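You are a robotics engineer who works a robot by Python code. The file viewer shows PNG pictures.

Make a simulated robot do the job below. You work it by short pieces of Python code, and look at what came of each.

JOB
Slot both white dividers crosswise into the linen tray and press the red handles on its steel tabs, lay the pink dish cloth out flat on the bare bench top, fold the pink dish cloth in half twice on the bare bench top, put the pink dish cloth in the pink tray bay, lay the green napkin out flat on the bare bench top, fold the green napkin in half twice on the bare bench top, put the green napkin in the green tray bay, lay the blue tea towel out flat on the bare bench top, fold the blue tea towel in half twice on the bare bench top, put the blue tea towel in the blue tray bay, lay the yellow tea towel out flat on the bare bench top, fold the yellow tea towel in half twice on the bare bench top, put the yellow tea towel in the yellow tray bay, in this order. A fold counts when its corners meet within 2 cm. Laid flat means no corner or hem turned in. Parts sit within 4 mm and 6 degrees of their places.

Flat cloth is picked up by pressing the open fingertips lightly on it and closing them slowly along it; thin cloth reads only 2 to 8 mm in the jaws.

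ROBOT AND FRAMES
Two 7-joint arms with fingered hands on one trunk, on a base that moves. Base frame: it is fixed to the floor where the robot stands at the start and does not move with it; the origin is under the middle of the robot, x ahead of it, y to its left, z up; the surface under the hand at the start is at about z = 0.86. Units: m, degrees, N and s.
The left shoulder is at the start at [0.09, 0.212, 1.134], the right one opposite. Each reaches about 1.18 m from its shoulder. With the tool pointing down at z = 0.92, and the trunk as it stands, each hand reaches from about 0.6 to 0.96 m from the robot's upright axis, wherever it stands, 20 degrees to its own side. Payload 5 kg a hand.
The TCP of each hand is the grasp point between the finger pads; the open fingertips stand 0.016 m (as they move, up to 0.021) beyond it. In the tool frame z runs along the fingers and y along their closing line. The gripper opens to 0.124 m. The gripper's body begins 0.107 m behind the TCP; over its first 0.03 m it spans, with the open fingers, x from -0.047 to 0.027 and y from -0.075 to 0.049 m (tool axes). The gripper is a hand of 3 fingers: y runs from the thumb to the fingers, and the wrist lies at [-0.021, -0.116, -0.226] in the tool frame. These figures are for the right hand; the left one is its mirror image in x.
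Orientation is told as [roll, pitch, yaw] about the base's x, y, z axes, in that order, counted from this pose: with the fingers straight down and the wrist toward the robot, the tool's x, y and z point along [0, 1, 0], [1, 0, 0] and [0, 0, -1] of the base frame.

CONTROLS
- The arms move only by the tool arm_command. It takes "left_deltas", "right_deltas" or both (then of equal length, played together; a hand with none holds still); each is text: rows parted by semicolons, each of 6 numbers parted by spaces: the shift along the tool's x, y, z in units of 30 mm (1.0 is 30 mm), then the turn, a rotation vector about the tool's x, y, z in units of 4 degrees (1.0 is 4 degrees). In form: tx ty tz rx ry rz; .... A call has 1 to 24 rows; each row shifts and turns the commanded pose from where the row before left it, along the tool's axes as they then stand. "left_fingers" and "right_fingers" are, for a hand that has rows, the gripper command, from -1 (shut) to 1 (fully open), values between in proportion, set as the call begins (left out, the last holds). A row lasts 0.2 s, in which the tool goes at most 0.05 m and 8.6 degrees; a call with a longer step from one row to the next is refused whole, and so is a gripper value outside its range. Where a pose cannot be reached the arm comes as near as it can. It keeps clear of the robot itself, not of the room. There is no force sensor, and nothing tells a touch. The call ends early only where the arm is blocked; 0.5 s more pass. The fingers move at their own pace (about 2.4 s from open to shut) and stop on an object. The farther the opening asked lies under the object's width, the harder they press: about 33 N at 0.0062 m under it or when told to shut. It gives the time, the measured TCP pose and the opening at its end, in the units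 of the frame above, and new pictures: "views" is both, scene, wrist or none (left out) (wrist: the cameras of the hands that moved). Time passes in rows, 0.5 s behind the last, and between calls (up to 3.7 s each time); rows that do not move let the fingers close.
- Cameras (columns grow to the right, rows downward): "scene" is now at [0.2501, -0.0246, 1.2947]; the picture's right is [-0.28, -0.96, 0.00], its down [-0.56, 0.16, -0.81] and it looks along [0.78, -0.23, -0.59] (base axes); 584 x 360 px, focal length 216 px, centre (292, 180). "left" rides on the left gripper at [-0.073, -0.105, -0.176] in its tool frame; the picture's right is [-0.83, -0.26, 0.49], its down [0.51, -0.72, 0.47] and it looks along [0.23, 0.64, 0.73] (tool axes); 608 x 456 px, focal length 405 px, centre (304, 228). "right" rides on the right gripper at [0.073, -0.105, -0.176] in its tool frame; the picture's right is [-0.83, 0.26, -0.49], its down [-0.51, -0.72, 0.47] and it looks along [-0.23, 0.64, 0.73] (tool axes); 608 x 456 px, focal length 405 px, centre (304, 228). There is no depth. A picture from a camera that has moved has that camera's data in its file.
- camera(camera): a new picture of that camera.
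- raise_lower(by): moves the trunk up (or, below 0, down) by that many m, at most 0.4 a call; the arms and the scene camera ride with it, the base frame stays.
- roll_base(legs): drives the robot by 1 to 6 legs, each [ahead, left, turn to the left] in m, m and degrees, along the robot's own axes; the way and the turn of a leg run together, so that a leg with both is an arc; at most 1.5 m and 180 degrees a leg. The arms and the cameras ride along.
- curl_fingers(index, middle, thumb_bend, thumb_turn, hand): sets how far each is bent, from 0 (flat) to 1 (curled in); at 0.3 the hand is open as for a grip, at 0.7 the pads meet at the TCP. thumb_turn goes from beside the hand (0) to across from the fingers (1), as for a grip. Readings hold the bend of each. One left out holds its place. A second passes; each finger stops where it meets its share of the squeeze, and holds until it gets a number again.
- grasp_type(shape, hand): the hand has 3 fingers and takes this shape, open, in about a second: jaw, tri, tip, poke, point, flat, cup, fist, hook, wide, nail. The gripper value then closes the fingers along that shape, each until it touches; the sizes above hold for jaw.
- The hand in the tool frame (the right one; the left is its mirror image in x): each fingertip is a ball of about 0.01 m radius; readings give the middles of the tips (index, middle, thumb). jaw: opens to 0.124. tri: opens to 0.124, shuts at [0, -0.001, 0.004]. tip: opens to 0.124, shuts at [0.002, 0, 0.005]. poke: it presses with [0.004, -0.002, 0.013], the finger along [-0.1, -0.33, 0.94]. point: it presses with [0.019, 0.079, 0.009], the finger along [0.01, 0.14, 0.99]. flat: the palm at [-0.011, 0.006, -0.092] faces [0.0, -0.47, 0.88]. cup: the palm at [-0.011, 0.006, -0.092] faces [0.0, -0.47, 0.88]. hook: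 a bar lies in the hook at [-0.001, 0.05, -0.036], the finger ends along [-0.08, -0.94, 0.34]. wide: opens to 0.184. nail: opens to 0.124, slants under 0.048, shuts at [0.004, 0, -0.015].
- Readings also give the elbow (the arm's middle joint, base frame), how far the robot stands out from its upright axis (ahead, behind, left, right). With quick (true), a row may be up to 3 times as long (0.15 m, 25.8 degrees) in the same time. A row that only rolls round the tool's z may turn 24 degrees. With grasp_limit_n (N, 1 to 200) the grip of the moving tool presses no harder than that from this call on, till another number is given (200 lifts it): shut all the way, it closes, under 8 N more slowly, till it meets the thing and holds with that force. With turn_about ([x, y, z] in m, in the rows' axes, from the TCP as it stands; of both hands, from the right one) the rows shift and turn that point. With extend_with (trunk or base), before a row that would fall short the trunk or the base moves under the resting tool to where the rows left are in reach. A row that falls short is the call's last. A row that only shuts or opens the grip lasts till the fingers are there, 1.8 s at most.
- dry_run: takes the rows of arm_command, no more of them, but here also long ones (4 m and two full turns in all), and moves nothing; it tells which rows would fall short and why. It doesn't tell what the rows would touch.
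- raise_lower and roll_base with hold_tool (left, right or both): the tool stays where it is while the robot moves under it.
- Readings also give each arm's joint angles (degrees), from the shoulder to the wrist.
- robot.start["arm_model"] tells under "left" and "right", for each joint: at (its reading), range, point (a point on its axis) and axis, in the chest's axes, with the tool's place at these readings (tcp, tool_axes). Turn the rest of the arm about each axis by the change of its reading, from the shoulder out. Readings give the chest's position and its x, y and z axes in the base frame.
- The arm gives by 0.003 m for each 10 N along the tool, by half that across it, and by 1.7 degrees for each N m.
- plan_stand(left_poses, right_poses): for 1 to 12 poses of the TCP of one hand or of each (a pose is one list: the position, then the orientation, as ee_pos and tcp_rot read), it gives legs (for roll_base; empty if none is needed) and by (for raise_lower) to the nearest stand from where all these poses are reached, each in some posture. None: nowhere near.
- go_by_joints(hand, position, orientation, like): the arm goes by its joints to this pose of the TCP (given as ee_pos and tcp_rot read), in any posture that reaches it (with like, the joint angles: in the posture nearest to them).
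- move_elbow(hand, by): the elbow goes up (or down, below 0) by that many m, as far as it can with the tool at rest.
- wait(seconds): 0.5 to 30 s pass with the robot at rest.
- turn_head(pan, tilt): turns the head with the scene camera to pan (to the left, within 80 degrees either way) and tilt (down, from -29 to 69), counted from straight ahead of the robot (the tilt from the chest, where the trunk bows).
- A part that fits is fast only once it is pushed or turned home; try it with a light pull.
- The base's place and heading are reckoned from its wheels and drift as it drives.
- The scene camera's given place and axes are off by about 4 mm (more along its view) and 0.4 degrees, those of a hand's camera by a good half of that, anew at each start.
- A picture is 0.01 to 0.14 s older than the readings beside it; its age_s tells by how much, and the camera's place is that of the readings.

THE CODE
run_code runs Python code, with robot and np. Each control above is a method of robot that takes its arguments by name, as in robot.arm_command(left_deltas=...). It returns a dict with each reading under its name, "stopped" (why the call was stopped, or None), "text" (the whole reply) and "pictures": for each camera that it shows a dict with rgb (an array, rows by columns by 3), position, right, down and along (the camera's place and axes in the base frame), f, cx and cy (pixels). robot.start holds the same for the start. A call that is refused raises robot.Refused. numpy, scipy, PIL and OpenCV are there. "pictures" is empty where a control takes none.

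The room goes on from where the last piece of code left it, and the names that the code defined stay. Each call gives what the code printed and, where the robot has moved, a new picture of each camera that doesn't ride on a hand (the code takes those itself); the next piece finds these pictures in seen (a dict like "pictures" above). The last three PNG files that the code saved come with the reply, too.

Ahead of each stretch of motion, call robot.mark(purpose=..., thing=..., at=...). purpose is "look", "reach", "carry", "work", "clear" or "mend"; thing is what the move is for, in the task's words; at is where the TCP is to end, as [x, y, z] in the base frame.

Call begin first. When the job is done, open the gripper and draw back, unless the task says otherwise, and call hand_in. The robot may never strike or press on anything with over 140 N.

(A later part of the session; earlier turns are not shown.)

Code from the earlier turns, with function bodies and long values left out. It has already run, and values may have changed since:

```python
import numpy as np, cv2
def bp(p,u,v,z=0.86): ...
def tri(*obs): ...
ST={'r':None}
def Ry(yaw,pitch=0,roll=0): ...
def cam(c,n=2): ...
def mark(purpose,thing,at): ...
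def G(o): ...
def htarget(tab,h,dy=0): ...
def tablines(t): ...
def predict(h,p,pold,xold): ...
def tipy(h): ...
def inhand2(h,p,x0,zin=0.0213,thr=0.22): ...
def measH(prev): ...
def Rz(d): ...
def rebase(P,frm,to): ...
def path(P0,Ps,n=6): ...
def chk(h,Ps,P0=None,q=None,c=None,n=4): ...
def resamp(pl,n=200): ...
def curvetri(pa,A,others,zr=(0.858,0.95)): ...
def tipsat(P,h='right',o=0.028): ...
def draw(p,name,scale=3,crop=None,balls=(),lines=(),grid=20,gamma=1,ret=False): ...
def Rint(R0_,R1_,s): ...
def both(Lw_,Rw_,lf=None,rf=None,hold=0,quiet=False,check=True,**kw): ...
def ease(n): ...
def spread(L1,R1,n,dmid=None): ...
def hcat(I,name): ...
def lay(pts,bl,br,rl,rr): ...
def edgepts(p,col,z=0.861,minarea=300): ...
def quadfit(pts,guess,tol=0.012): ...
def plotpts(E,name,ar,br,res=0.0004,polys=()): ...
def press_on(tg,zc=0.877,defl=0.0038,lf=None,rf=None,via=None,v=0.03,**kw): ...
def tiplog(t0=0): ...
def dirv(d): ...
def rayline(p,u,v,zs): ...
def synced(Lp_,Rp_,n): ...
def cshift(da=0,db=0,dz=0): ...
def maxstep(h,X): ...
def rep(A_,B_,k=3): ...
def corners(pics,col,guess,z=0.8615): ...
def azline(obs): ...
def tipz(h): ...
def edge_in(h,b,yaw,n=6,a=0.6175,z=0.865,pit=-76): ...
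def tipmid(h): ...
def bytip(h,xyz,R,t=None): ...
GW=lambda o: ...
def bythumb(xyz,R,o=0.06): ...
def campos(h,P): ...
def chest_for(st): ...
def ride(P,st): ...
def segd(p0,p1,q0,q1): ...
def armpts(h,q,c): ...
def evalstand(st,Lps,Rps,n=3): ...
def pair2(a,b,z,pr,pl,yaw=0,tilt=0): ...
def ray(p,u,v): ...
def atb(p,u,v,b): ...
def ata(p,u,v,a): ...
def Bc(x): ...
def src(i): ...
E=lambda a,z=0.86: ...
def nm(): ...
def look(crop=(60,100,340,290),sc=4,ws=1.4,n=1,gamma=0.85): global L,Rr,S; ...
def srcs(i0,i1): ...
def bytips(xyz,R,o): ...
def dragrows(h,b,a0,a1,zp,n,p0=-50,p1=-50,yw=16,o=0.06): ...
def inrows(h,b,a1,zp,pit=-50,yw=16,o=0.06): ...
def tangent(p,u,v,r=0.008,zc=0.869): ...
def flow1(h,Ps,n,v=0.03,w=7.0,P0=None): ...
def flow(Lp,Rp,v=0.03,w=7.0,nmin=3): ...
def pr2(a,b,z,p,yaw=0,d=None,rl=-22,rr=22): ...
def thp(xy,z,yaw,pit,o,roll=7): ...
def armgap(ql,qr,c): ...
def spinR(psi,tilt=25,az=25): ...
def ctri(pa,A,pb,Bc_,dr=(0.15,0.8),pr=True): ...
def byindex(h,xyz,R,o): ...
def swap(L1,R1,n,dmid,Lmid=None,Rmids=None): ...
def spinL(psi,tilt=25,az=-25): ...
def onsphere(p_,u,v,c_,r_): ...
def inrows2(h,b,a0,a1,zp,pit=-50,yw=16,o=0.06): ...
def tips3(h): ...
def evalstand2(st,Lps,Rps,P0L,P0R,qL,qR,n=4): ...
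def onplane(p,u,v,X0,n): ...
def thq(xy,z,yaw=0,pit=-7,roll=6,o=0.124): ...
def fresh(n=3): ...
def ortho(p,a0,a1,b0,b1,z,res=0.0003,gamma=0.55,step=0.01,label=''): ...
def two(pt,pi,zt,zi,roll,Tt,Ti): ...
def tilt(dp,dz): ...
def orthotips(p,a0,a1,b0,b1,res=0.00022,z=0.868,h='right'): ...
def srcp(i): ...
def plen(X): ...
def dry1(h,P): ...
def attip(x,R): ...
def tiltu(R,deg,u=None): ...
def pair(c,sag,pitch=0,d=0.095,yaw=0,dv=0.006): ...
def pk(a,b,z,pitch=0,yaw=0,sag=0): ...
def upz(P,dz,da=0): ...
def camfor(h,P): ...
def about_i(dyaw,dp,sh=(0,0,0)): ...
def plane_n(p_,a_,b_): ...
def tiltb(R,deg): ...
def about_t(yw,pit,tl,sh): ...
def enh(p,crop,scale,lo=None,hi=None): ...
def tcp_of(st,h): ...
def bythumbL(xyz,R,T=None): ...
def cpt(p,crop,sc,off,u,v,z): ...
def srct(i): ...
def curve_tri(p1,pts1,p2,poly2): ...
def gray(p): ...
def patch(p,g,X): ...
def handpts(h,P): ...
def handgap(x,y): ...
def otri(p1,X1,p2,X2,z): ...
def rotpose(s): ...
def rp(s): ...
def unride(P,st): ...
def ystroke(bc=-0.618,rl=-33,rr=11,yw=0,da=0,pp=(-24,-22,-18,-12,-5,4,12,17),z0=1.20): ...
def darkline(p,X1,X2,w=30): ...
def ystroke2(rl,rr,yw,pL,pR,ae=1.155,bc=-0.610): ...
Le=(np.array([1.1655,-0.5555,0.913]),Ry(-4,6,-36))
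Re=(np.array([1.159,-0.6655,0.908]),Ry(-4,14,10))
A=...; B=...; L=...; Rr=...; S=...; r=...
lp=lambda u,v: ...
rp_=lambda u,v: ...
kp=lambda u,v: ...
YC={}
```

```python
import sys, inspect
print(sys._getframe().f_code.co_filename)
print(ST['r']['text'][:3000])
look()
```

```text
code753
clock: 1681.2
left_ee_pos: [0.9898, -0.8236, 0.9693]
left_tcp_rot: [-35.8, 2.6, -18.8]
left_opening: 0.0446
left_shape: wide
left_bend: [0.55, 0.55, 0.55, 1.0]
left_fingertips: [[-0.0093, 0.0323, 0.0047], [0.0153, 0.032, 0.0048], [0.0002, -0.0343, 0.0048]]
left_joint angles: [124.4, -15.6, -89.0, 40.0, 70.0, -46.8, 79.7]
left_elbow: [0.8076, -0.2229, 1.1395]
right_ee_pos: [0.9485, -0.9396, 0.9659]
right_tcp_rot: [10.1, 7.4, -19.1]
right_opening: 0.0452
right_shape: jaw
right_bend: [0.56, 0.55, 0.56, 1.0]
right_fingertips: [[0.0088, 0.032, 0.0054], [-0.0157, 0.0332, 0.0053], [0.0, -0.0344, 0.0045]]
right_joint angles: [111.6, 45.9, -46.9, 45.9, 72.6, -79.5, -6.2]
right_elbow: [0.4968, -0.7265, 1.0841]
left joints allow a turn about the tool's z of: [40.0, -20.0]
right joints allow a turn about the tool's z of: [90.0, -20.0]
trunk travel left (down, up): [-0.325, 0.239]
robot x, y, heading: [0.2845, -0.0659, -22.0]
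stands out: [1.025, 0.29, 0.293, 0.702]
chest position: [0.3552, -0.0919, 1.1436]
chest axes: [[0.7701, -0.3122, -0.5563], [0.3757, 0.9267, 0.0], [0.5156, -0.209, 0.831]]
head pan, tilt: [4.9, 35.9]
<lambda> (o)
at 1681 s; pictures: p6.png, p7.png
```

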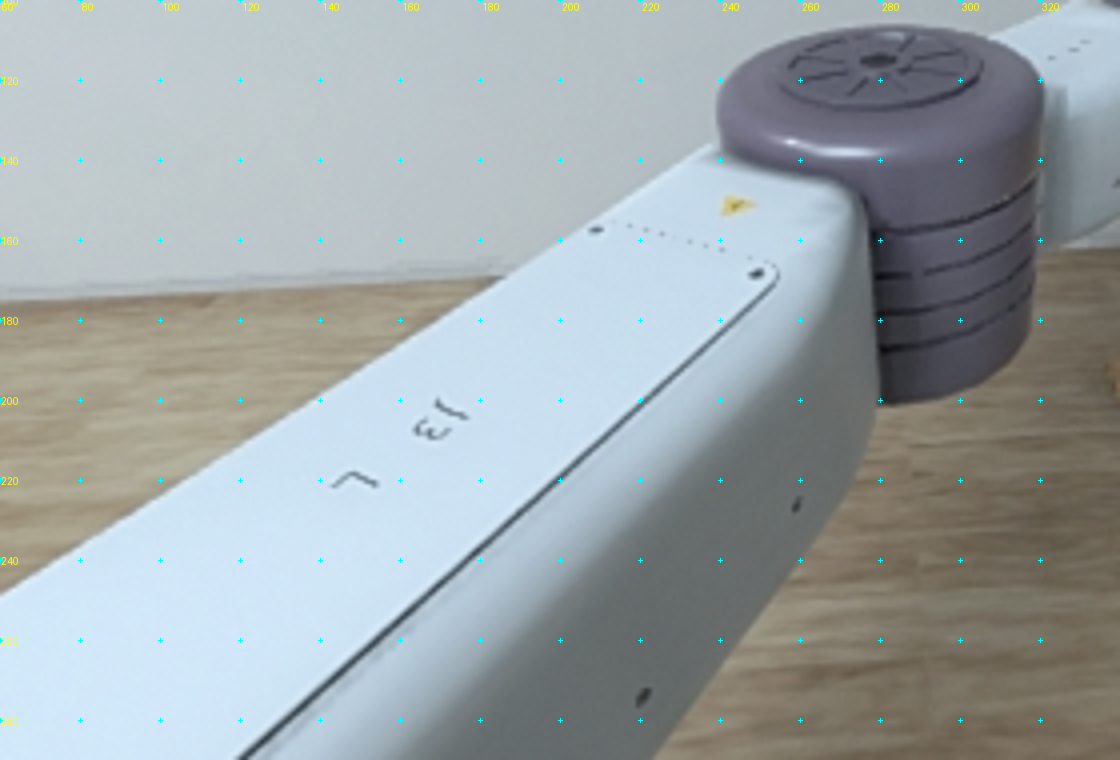

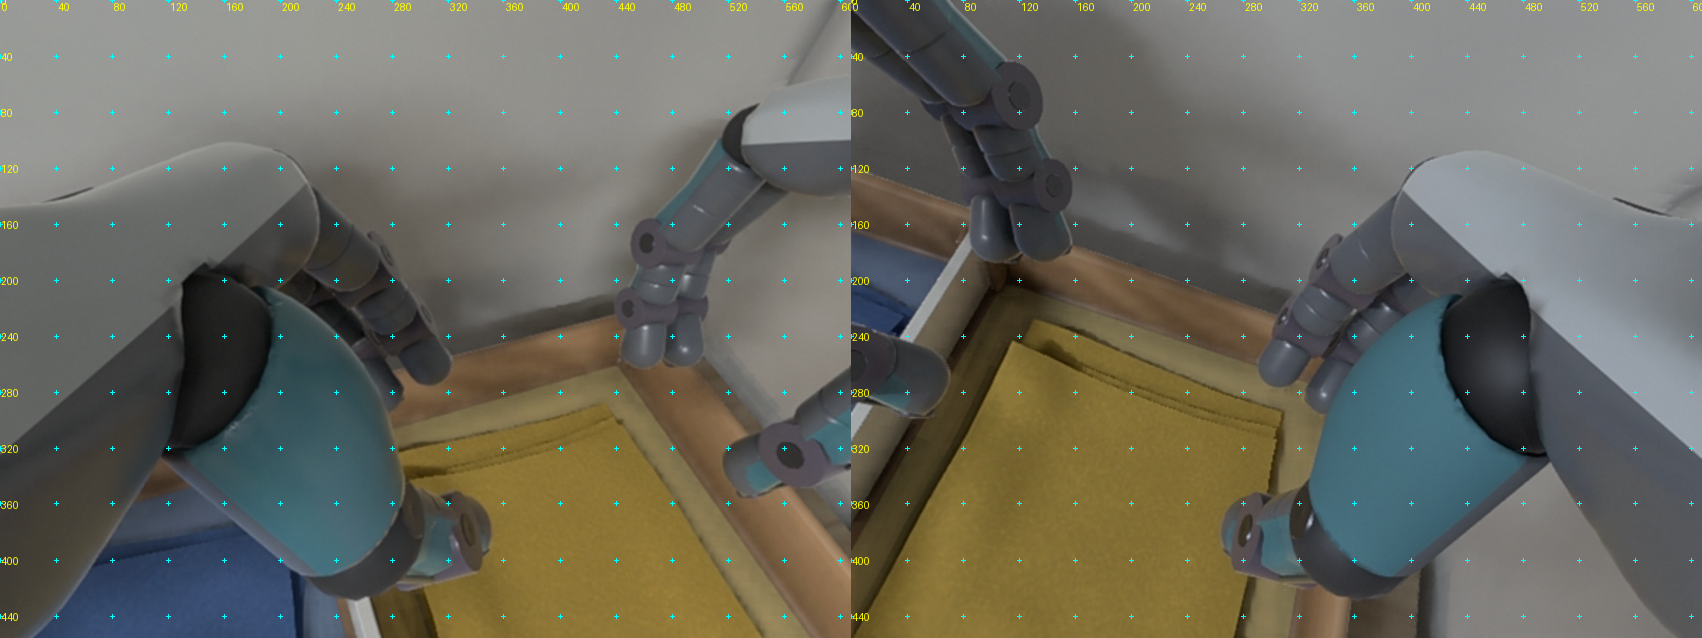

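```python
for i in range(738,753):
    try:
        s=srct(i)
        print('#########',i); print(s[:1500])
    except Exception as e:
        print(i,e)
```

```text
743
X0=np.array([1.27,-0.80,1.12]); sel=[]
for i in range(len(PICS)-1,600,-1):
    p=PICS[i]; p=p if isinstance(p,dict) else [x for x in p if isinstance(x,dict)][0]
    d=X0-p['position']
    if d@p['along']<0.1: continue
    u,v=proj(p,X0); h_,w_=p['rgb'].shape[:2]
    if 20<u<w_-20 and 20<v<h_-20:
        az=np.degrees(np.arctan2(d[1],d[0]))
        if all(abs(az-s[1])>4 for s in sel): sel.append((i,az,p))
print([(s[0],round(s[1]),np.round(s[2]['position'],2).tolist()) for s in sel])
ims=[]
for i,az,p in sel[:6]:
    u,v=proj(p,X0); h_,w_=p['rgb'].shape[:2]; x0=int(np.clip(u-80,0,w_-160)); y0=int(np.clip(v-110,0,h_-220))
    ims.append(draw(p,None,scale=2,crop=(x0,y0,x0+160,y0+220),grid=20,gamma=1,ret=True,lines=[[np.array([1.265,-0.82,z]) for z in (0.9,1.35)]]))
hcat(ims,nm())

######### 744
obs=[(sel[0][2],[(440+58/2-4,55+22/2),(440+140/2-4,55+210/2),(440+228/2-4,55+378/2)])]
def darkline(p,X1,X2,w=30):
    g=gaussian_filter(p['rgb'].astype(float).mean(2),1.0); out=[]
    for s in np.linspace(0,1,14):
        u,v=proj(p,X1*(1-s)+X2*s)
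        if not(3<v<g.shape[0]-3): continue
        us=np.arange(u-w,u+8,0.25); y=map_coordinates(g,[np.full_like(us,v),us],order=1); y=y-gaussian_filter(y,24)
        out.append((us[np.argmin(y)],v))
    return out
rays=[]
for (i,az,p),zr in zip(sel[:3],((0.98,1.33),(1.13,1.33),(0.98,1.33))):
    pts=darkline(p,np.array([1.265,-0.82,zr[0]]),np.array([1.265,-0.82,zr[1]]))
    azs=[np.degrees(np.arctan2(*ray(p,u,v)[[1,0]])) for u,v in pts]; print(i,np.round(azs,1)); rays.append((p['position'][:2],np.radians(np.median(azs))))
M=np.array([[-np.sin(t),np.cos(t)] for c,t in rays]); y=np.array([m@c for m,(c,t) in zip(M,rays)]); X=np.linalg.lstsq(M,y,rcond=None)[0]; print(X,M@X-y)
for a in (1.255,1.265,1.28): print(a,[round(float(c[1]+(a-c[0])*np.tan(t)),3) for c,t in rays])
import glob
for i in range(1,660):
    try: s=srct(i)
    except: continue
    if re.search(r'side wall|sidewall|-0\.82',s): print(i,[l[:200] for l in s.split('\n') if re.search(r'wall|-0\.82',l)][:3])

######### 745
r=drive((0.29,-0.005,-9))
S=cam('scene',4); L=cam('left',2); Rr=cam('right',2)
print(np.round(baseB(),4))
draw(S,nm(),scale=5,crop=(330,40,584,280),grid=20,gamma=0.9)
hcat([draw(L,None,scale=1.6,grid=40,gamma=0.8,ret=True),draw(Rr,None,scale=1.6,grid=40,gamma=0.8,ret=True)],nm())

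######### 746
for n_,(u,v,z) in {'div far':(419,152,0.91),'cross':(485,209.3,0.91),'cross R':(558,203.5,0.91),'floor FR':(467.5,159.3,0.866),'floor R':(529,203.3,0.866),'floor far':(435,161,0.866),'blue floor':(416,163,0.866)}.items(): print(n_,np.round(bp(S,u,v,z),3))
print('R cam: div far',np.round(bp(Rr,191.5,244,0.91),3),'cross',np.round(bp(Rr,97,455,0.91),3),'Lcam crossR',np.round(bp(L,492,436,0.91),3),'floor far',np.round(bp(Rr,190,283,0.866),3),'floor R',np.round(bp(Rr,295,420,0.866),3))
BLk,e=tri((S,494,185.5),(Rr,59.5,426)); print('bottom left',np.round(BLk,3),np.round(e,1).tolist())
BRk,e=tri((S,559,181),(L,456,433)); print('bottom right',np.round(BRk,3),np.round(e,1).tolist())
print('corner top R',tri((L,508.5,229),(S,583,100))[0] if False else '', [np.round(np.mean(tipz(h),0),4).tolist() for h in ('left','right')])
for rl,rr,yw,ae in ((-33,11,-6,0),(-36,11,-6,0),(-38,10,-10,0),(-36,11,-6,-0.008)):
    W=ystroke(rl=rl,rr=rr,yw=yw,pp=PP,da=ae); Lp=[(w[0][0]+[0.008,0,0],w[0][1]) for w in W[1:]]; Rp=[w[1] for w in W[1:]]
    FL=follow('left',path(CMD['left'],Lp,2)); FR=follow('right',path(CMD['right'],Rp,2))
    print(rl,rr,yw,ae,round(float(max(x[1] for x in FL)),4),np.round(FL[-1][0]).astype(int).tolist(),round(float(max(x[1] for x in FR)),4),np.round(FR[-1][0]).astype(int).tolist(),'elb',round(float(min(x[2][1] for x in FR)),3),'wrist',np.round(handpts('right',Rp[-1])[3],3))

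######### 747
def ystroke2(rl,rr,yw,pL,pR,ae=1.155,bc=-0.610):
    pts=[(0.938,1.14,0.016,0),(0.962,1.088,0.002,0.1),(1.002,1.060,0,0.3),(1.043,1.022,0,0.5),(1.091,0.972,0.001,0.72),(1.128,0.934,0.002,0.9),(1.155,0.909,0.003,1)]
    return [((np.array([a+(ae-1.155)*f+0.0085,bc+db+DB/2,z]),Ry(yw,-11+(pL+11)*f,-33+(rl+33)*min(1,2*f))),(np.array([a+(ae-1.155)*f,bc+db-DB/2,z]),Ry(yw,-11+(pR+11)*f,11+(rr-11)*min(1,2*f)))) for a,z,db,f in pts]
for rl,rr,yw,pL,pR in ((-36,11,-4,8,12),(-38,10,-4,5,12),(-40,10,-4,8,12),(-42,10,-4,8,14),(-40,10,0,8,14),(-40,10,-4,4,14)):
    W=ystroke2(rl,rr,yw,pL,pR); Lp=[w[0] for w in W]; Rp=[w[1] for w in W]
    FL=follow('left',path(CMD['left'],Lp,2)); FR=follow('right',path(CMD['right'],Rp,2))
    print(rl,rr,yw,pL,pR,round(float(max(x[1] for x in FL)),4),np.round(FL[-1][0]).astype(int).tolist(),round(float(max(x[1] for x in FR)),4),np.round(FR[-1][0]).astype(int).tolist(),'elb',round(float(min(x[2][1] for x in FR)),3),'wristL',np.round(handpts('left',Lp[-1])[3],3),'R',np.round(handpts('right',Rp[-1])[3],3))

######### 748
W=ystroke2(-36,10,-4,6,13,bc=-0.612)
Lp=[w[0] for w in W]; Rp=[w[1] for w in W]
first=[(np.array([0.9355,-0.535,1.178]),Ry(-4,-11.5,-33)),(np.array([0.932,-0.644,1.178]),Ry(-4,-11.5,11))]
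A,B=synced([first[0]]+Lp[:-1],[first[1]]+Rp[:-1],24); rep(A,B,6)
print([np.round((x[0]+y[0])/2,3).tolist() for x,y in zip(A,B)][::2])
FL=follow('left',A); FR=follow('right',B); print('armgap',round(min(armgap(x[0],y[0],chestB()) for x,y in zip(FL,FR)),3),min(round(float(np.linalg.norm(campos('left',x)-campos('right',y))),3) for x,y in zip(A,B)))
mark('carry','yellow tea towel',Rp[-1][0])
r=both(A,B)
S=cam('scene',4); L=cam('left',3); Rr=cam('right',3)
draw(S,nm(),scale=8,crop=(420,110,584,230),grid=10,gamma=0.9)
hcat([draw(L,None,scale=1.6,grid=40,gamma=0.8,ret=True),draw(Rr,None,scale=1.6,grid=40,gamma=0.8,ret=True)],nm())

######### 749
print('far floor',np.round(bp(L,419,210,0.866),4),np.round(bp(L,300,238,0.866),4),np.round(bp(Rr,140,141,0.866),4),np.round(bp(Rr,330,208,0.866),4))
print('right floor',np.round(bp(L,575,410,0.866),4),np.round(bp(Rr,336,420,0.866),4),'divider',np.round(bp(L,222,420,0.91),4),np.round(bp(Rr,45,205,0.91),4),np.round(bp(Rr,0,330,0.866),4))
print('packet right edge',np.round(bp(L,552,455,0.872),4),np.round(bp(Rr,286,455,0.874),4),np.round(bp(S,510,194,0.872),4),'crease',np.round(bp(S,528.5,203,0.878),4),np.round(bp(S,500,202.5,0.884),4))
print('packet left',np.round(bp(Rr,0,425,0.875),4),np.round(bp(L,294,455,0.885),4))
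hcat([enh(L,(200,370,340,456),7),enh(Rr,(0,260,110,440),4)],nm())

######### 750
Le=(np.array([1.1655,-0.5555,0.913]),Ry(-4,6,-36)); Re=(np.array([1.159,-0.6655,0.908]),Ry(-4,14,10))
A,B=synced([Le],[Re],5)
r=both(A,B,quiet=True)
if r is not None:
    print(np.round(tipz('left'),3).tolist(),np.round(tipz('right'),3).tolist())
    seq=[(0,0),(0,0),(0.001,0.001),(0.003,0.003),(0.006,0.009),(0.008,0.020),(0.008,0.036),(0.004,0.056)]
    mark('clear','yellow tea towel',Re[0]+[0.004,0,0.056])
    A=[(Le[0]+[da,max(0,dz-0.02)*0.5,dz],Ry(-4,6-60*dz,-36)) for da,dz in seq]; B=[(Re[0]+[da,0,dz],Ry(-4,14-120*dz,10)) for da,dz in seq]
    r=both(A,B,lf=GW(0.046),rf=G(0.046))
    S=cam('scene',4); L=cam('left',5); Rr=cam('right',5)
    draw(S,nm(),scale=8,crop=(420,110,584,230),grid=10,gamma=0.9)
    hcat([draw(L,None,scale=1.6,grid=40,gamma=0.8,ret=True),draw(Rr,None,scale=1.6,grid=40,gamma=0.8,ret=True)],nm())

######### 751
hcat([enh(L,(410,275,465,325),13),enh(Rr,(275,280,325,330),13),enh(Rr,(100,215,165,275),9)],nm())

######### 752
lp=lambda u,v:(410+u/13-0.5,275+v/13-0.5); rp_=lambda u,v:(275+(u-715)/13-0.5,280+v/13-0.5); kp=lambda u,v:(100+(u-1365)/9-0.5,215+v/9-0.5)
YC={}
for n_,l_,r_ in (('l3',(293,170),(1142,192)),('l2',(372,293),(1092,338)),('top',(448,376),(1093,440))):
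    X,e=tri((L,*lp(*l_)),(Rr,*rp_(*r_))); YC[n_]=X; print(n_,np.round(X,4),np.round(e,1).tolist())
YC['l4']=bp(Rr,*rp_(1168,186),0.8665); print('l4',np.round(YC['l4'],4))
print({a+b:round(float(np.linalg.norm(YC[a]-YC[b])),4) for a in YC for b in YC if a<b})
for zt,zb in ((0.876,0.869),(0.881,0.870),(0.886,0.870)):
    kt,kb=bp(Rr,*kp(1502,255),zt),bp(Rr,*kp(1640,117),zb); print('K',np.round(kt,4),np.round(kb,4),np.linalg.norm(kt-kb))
at 1681 s; pictures: none, as the robot has not moved
```

```python
a=draw(Rr,None,scale=5,crop=(0,200,360,456),grid=20,gamma=0.7,ret=True)
hcat([a],nm())
b=draw(L,None,scale=5,crop=(260,250,608,456),grid=20,gamma=0.7,ret=True)
hcat([b],nm())
c=draw(S,None,scale=3,crop=(0,0,584,360),grid=40,gamma=0.8,ret=True)
hcat([c],nm())
```

```text
at 1681 s; pictures: p8.png, p9.png, p10.png
```

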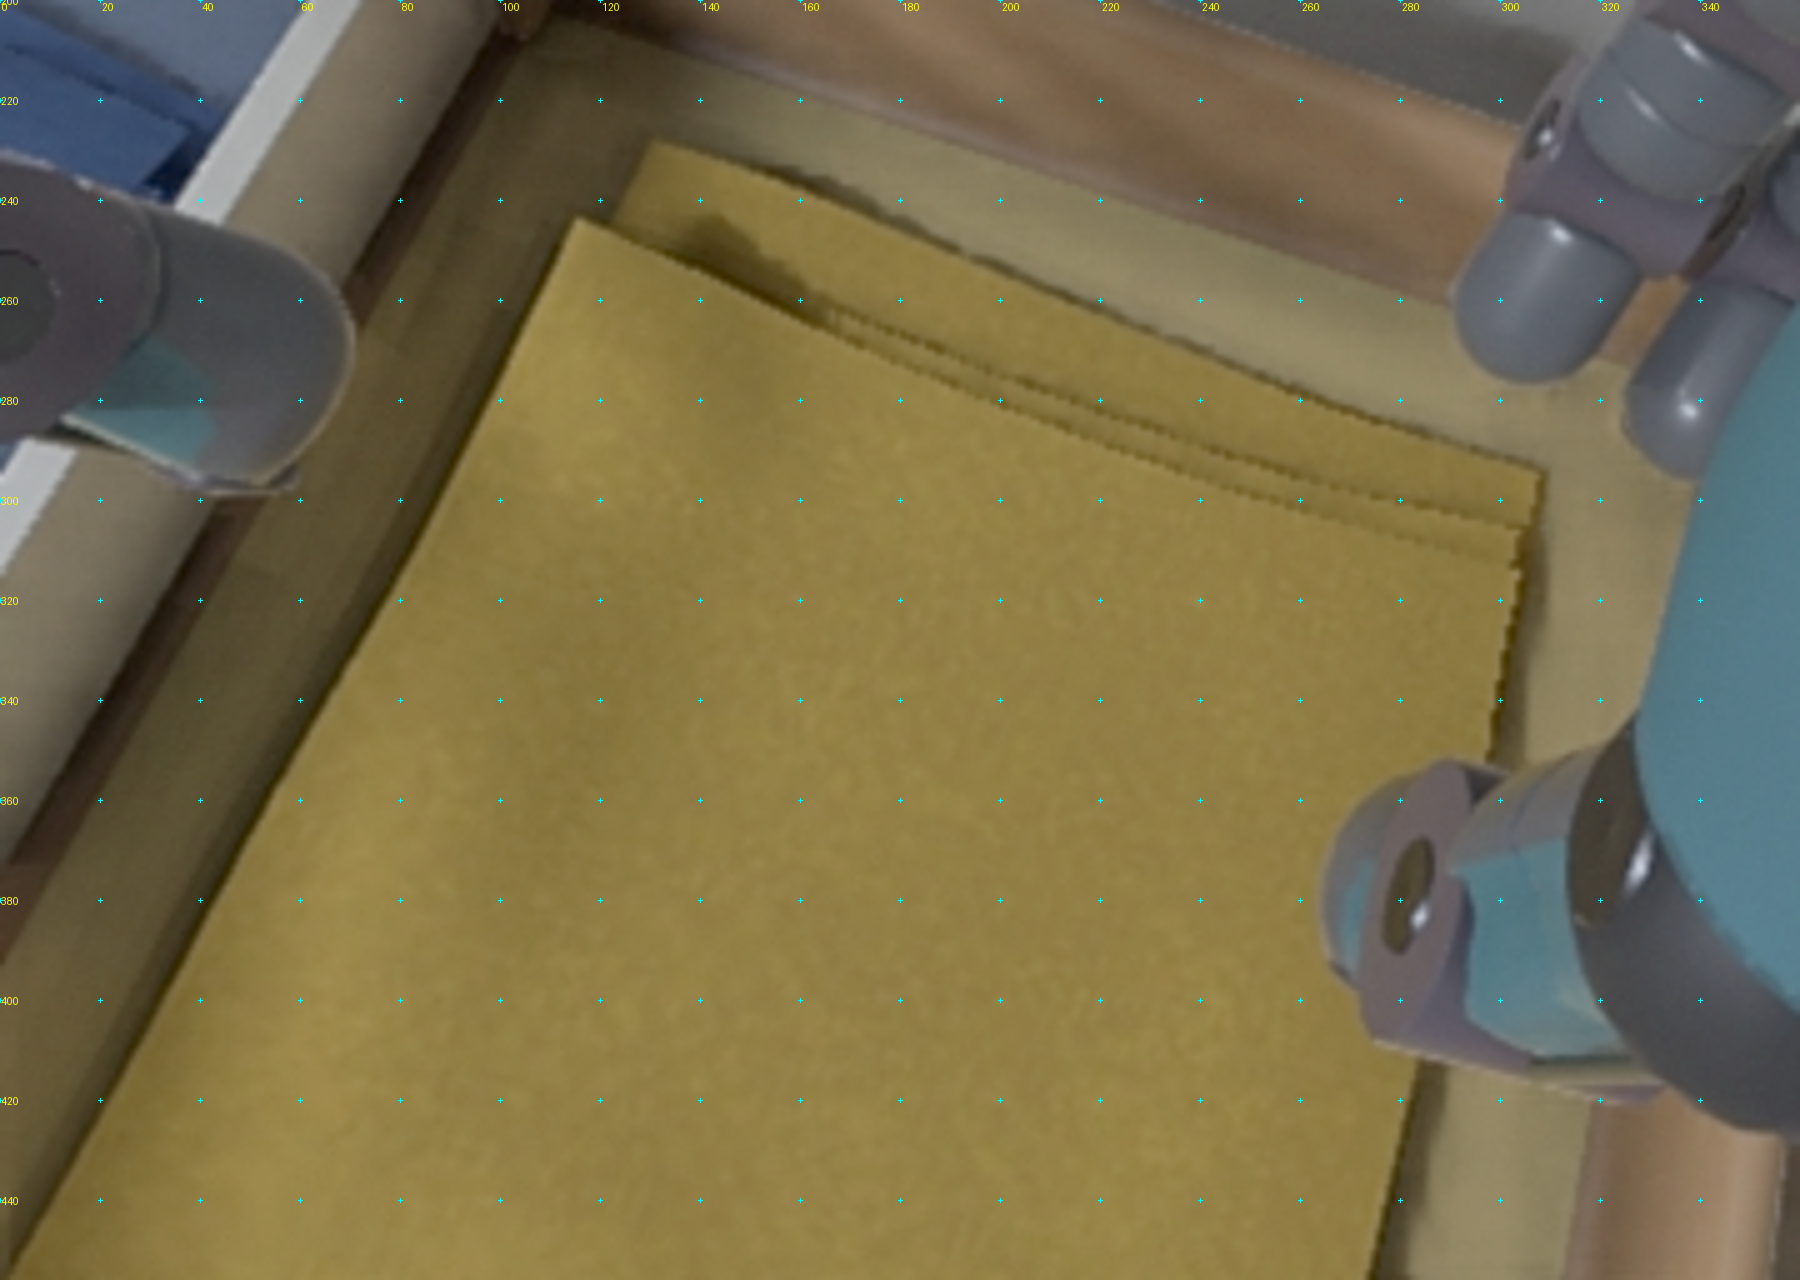

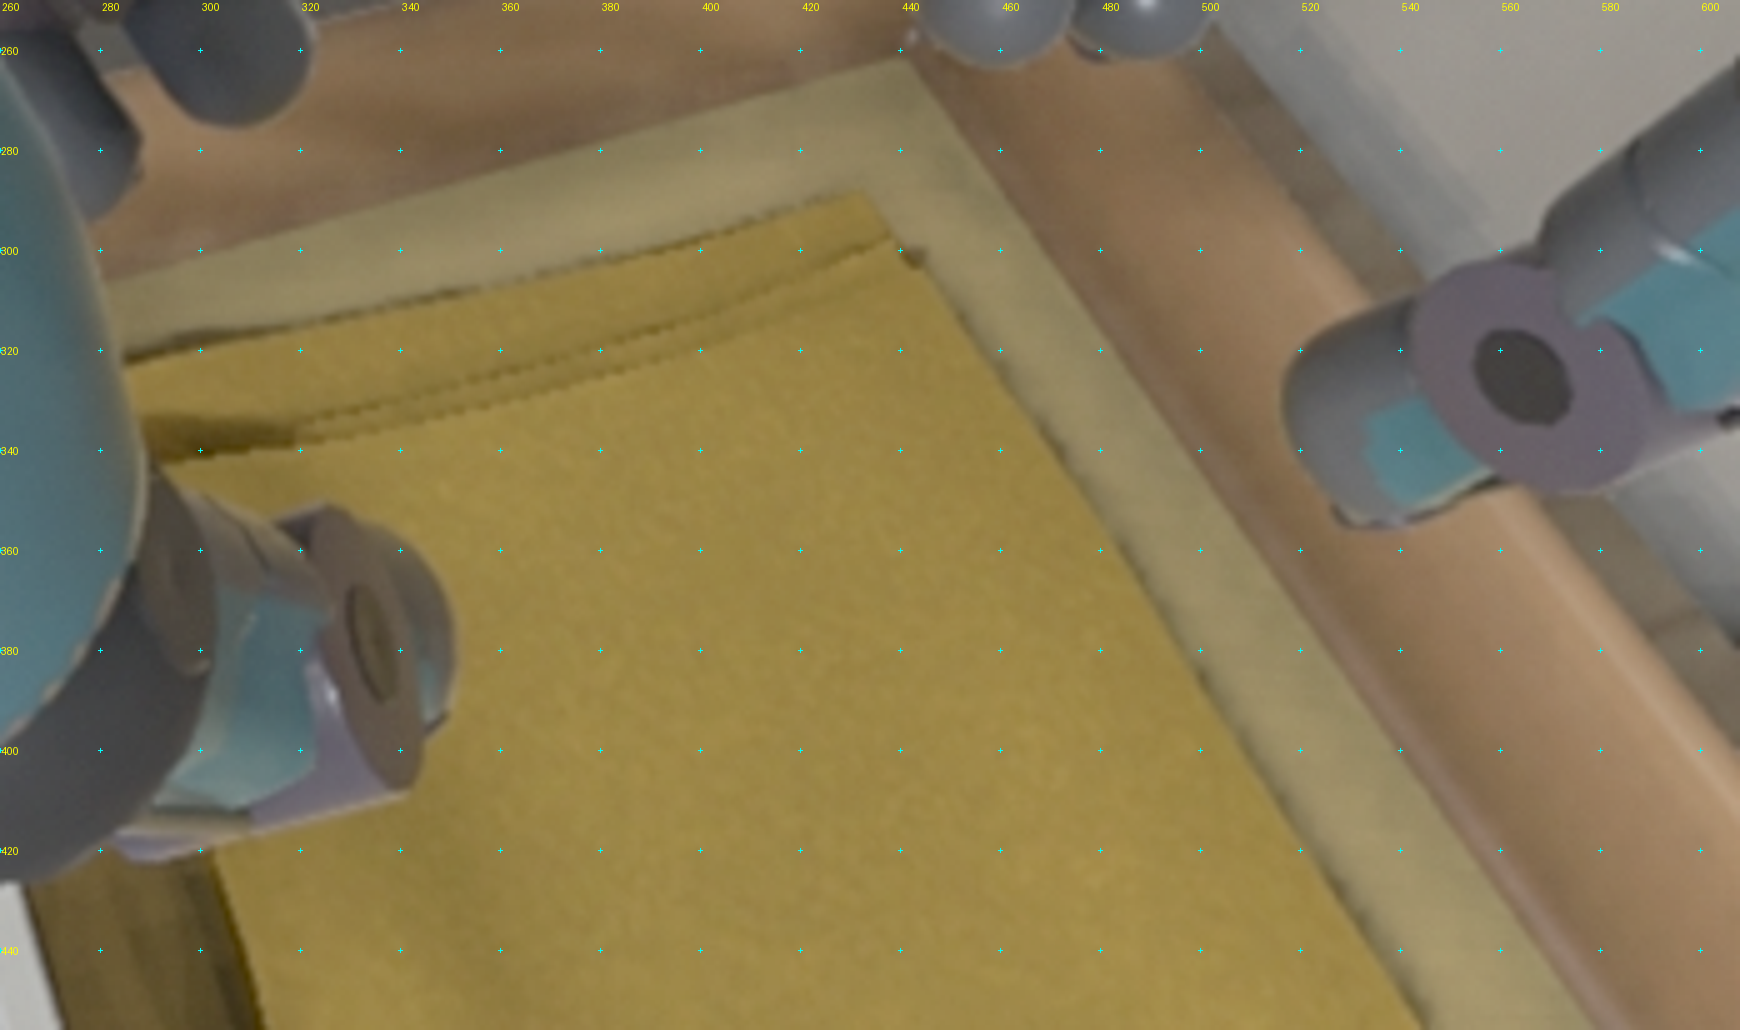

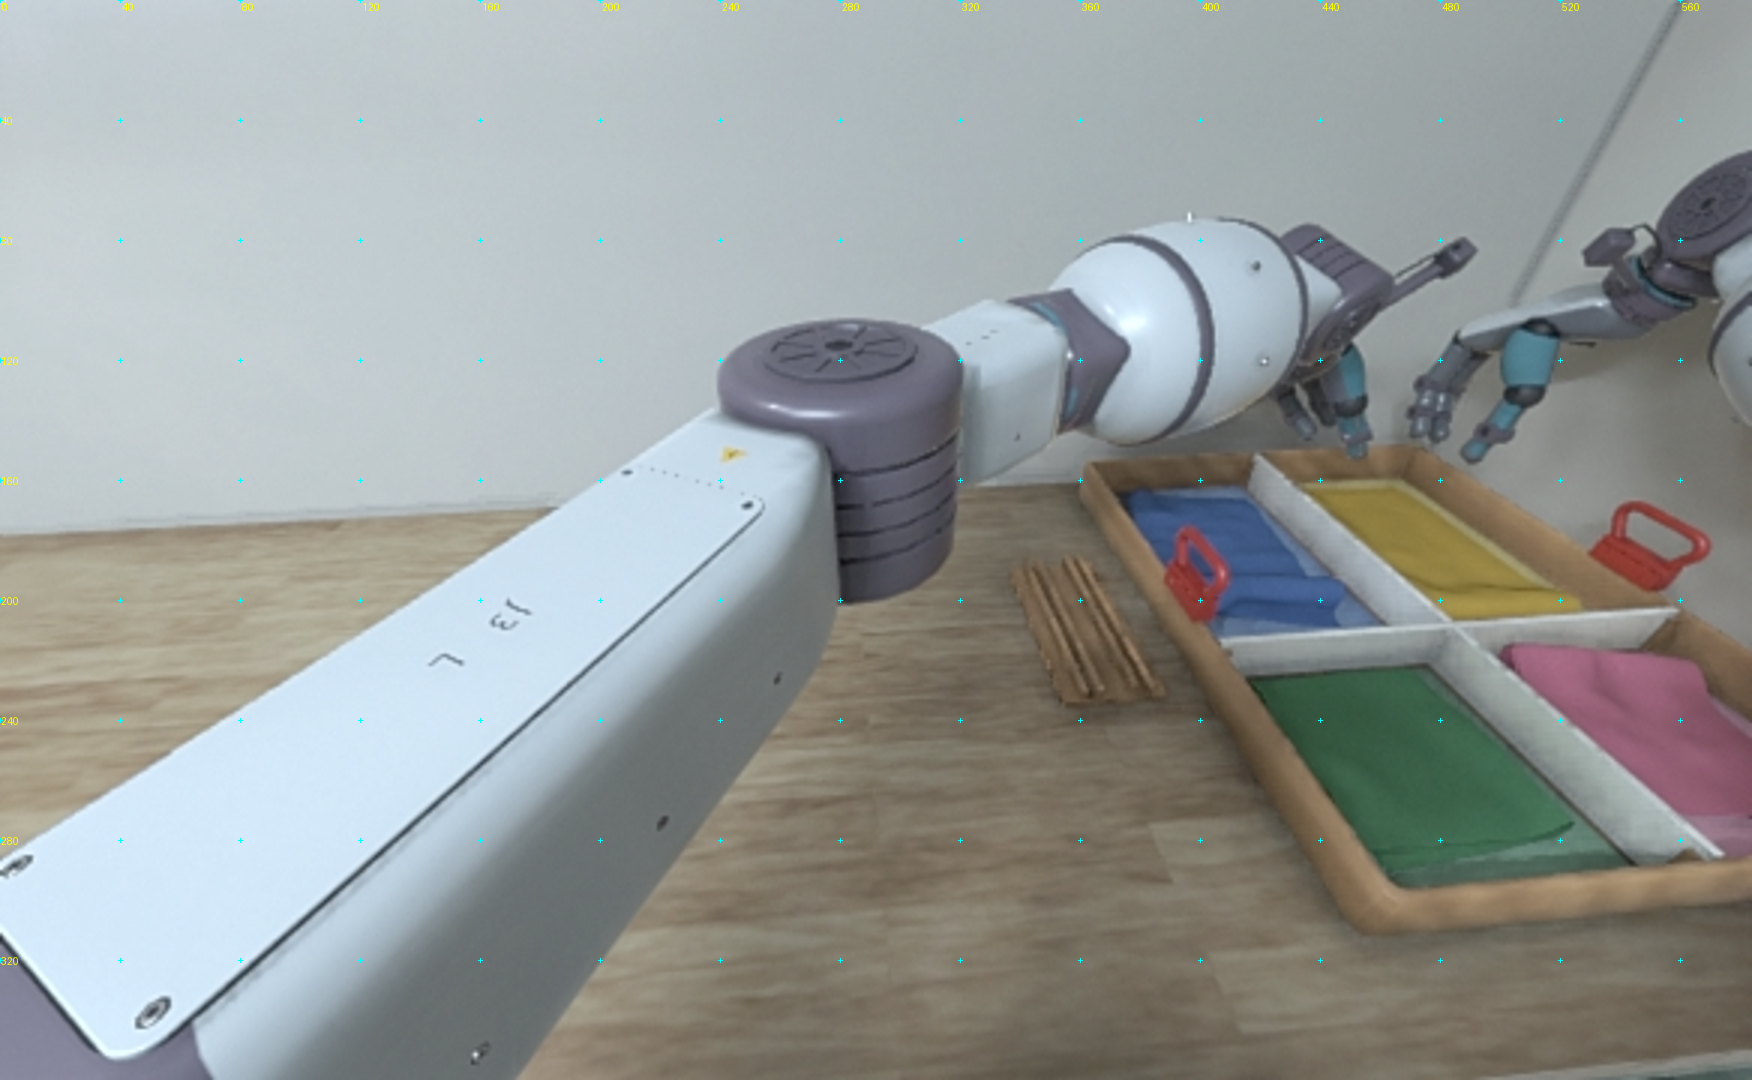

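```python
for i in range(716,738):
    try:
        s=srct(i)
        if 'both(' in s or 'arm_command' in s:
            print('#########',i); print(s[:1100])
    except Exception as e:
        print(i,e)
```

```text
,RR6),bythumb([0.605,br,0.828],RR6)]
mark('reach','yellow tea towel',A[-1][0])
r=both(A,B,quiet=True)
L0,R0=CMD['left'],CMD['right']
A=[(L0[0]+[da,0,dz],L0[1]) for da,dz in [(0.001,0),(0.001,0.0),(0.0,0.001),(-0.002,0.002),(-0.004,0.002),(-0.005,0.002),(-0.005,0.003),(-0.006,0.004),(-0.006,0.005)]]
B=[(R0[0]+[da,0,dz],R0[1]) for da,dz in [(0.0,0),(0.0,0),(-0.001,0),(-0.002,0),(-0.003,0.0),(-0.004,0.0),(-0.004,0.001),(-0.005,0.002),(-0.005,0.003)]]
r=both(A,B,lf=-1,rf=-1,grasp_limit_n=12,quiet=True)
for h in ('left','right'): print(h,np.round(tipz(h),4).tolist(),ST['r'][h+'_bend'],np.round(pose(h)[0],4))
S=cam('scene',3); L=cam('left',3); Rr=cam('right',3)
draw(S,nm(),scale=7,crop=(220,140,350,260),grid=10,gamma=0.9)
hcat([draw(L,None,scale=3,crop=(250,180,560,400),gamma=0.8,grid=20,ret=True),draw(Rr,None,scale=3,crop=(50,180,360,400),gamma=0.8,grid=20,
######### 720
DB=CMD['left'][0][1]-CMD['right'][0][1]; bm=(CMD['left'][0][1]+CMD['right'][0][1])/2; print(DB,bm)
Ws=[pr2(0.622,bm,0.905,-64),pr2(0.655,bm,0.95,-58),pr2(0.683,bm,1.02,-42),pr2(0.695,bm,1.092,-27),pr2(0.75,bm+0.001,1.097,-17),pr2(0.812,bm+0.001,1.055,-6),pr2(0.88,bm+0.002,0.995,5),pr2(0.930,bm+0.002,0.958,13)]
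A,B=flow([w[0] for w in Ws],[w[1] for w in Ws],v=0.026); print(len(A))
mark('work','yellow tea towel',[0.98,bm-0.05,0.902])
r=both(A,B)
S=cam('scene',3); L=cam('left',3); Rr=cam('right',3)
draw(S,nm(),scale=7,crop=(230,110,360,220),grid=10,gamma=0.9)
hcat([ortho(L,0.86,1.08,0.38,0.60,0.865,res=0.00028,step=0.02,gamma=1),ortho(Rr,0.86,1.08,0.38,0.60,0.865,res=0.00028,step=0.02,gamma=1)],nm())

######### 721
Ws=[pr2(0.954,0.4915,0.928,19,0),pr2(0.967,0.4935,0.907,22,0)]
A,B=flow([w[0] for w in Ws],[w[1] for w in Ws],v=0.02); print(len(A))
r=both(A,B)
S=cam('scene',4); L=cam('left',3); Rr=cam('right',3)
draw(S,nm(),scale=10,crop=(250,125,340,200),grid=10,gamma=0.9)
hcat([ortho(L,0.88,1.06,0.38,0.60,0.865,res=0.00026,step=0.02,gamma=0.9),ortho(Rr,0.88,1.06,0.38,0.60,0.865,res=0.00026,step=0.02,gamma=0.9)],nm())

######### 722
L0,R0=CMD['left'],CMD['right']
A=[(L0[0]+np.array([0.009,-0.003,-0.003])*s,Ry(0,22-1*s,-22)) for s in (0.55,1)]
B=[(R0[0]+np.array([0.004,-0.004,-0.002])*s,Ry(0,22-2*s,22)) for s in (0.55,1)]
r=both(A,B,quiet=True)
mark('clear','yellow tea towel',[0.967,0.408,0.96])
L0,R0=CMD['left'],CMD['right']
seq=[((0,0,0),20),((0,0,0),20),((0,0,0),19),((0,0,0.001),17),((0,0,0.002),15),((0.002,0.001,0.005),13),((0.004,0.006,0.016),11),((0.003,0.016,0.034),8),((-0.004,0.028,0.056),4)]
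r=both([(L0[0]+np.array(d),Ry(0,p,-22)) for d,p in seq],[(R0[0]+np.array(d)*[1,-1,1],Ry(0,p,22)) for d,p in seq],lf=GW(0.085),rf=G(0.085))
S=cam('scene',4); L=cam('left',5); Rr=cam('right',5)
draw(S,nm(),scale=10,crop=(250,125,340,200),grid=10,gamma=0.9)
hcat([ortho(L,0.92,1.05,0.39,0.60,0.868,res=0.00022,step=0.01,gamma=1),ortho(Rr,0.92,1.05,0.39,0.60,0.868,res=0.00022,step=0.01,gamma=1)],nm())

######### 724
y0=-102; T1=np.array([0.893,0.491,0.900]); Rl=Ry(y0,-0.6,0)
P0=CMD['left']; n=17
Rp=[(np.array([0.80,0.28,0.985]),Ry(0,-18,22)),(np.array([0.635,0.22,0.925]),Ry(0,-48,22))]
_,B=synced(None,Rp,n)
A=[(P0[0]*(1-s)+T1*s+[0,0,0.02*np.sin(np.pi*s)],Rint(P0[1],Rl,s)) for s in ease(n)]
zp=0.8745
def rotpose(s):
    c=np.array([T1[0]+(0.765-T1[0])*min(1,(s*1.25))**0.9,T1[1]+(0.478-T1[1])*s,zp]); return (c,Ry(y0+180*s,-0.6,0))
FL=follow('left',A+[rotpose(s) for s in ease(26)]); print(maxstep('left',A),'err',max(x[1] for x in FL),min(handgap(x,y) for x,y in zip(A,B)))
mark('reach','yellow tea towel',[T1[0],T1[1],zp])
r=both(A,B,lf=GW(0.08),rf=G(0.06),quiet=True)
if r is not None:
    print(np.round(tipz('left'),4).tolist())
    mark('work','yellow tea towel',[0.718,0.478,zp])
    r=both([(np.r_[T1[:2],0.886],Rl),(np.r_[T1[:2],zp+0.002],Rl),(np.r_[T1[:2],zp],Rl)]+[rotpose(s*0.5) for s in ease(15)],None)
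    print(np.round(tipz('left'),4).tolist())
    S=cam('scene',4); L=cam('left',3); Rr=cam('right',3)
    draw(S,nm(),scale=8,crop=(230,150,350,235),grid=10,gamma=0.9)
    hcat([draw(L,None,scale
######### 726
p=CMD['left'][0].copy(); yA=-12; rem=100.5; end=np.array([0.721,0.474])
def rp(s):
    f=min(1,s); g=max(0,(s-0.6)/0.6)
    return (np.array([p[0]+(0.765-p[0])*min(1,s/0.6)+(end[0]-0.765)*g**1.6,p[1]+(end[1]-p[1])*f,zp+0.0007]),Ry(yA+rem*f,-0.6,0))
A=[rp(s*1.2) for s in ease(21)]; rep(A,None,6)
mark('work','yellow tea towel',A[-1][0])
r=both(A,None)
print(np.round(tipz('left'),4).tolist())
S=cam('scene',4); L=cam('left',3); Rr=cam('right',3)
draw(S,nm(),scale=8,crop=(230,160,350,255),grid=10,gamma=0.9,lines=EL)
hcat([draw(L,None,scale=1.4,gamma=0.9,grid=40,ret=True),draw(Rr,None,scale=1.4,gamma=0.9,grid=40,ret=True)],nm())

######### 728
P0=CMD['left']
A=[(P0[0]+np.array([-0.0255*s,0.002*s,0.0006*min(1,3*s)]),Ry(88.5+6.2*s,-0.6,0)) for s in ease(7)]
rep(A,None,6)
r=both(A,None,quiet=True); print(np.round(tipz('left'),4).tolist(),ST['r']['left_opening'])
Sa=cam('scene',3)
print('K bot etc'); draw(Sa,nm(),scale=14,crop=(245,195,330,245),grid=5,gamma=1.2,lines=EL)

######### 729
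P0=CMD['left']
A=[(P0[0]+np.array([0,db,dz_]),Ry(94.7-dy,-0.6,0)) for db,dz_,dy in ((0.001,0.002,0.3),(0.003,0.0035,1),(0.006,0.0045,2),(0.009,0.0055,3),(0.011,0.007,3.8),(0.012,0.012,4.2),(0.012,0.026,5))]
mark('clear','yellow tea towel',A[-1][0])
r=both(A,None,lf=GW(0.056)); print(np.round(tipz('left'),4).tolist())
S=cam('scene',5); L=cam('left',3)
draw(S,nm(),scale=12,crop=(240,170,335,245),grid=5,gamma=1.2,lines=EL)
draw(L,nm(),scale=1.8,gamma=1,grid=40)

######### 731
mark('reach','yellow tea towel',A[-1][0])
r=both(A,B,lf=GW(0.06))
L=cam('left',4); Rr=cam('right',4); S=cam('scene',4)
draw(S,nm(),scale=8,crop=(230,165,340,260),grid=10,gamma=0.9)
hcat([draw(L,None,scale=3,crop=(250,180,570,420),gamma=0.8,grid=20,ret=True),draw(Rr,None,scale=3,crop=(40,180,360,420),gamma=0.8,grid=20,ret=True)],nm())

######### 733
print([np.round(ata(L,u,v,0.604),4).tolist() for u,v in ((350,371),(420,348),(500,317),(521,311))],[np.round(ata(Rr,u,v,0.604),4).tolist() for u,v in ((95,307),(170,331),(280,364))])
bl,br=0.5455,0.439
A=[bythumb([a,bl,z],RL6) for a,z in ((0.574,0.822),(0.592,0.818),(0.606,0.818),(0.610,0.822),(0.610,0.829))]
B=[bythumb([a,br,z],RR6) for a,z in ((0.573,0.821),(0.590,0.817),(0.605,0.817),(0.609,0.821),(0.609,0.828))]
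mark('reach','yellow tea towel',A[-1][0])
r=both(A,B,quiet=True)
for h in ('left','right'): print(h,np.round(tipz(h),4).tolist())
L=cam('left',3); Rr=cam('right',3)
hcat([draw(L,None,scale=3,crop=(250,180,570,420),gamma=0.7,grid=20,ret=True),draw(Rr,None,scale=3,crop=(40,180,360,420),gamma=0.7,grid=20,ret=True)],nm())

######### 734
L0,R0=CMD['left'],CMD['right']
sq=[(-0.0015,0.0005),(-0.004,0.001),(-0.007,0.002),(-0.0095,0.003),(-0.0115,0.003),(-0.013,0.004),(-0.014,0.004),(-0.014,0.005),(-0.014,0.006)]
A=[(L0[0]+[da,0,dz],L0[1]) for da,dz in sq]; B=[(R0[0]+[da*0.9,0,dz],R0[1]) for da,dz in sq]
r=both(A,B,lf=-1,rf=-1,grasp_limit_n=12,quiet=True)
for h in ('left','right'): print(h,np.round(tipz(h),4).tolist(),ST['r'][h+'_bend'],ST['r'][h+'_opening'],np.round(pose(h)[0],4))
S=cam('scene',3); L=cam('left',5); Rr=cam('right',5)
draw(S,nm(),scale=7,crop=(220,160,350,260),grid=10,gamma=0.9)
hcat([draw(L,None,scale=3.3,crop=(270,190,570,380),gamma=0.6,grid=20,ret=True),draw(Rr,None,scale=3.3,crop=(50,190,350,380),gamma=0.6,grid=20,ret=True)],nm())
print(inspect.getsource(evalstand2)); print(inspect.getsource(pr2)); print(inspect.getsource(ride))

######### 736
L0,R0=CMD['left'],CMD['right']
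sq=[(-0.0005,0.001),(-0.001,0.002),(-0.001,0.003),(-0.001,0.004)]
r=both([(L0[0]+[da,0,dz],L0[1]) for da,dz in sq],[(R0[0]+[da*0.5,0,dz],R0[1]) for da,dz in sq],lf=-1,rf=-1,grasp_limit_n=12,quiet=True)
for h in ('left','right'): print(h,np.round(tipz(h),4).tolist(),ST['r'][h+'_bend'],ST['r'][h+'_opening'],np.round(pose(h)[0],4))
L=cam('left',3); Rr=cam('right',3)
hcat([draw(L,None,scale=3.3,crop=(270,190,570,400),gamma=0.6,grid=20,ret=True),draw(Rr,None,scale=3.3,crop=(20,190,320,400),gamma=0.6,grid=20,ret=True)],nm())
at 1681 s; pictures: none, as the robot has not moved
```

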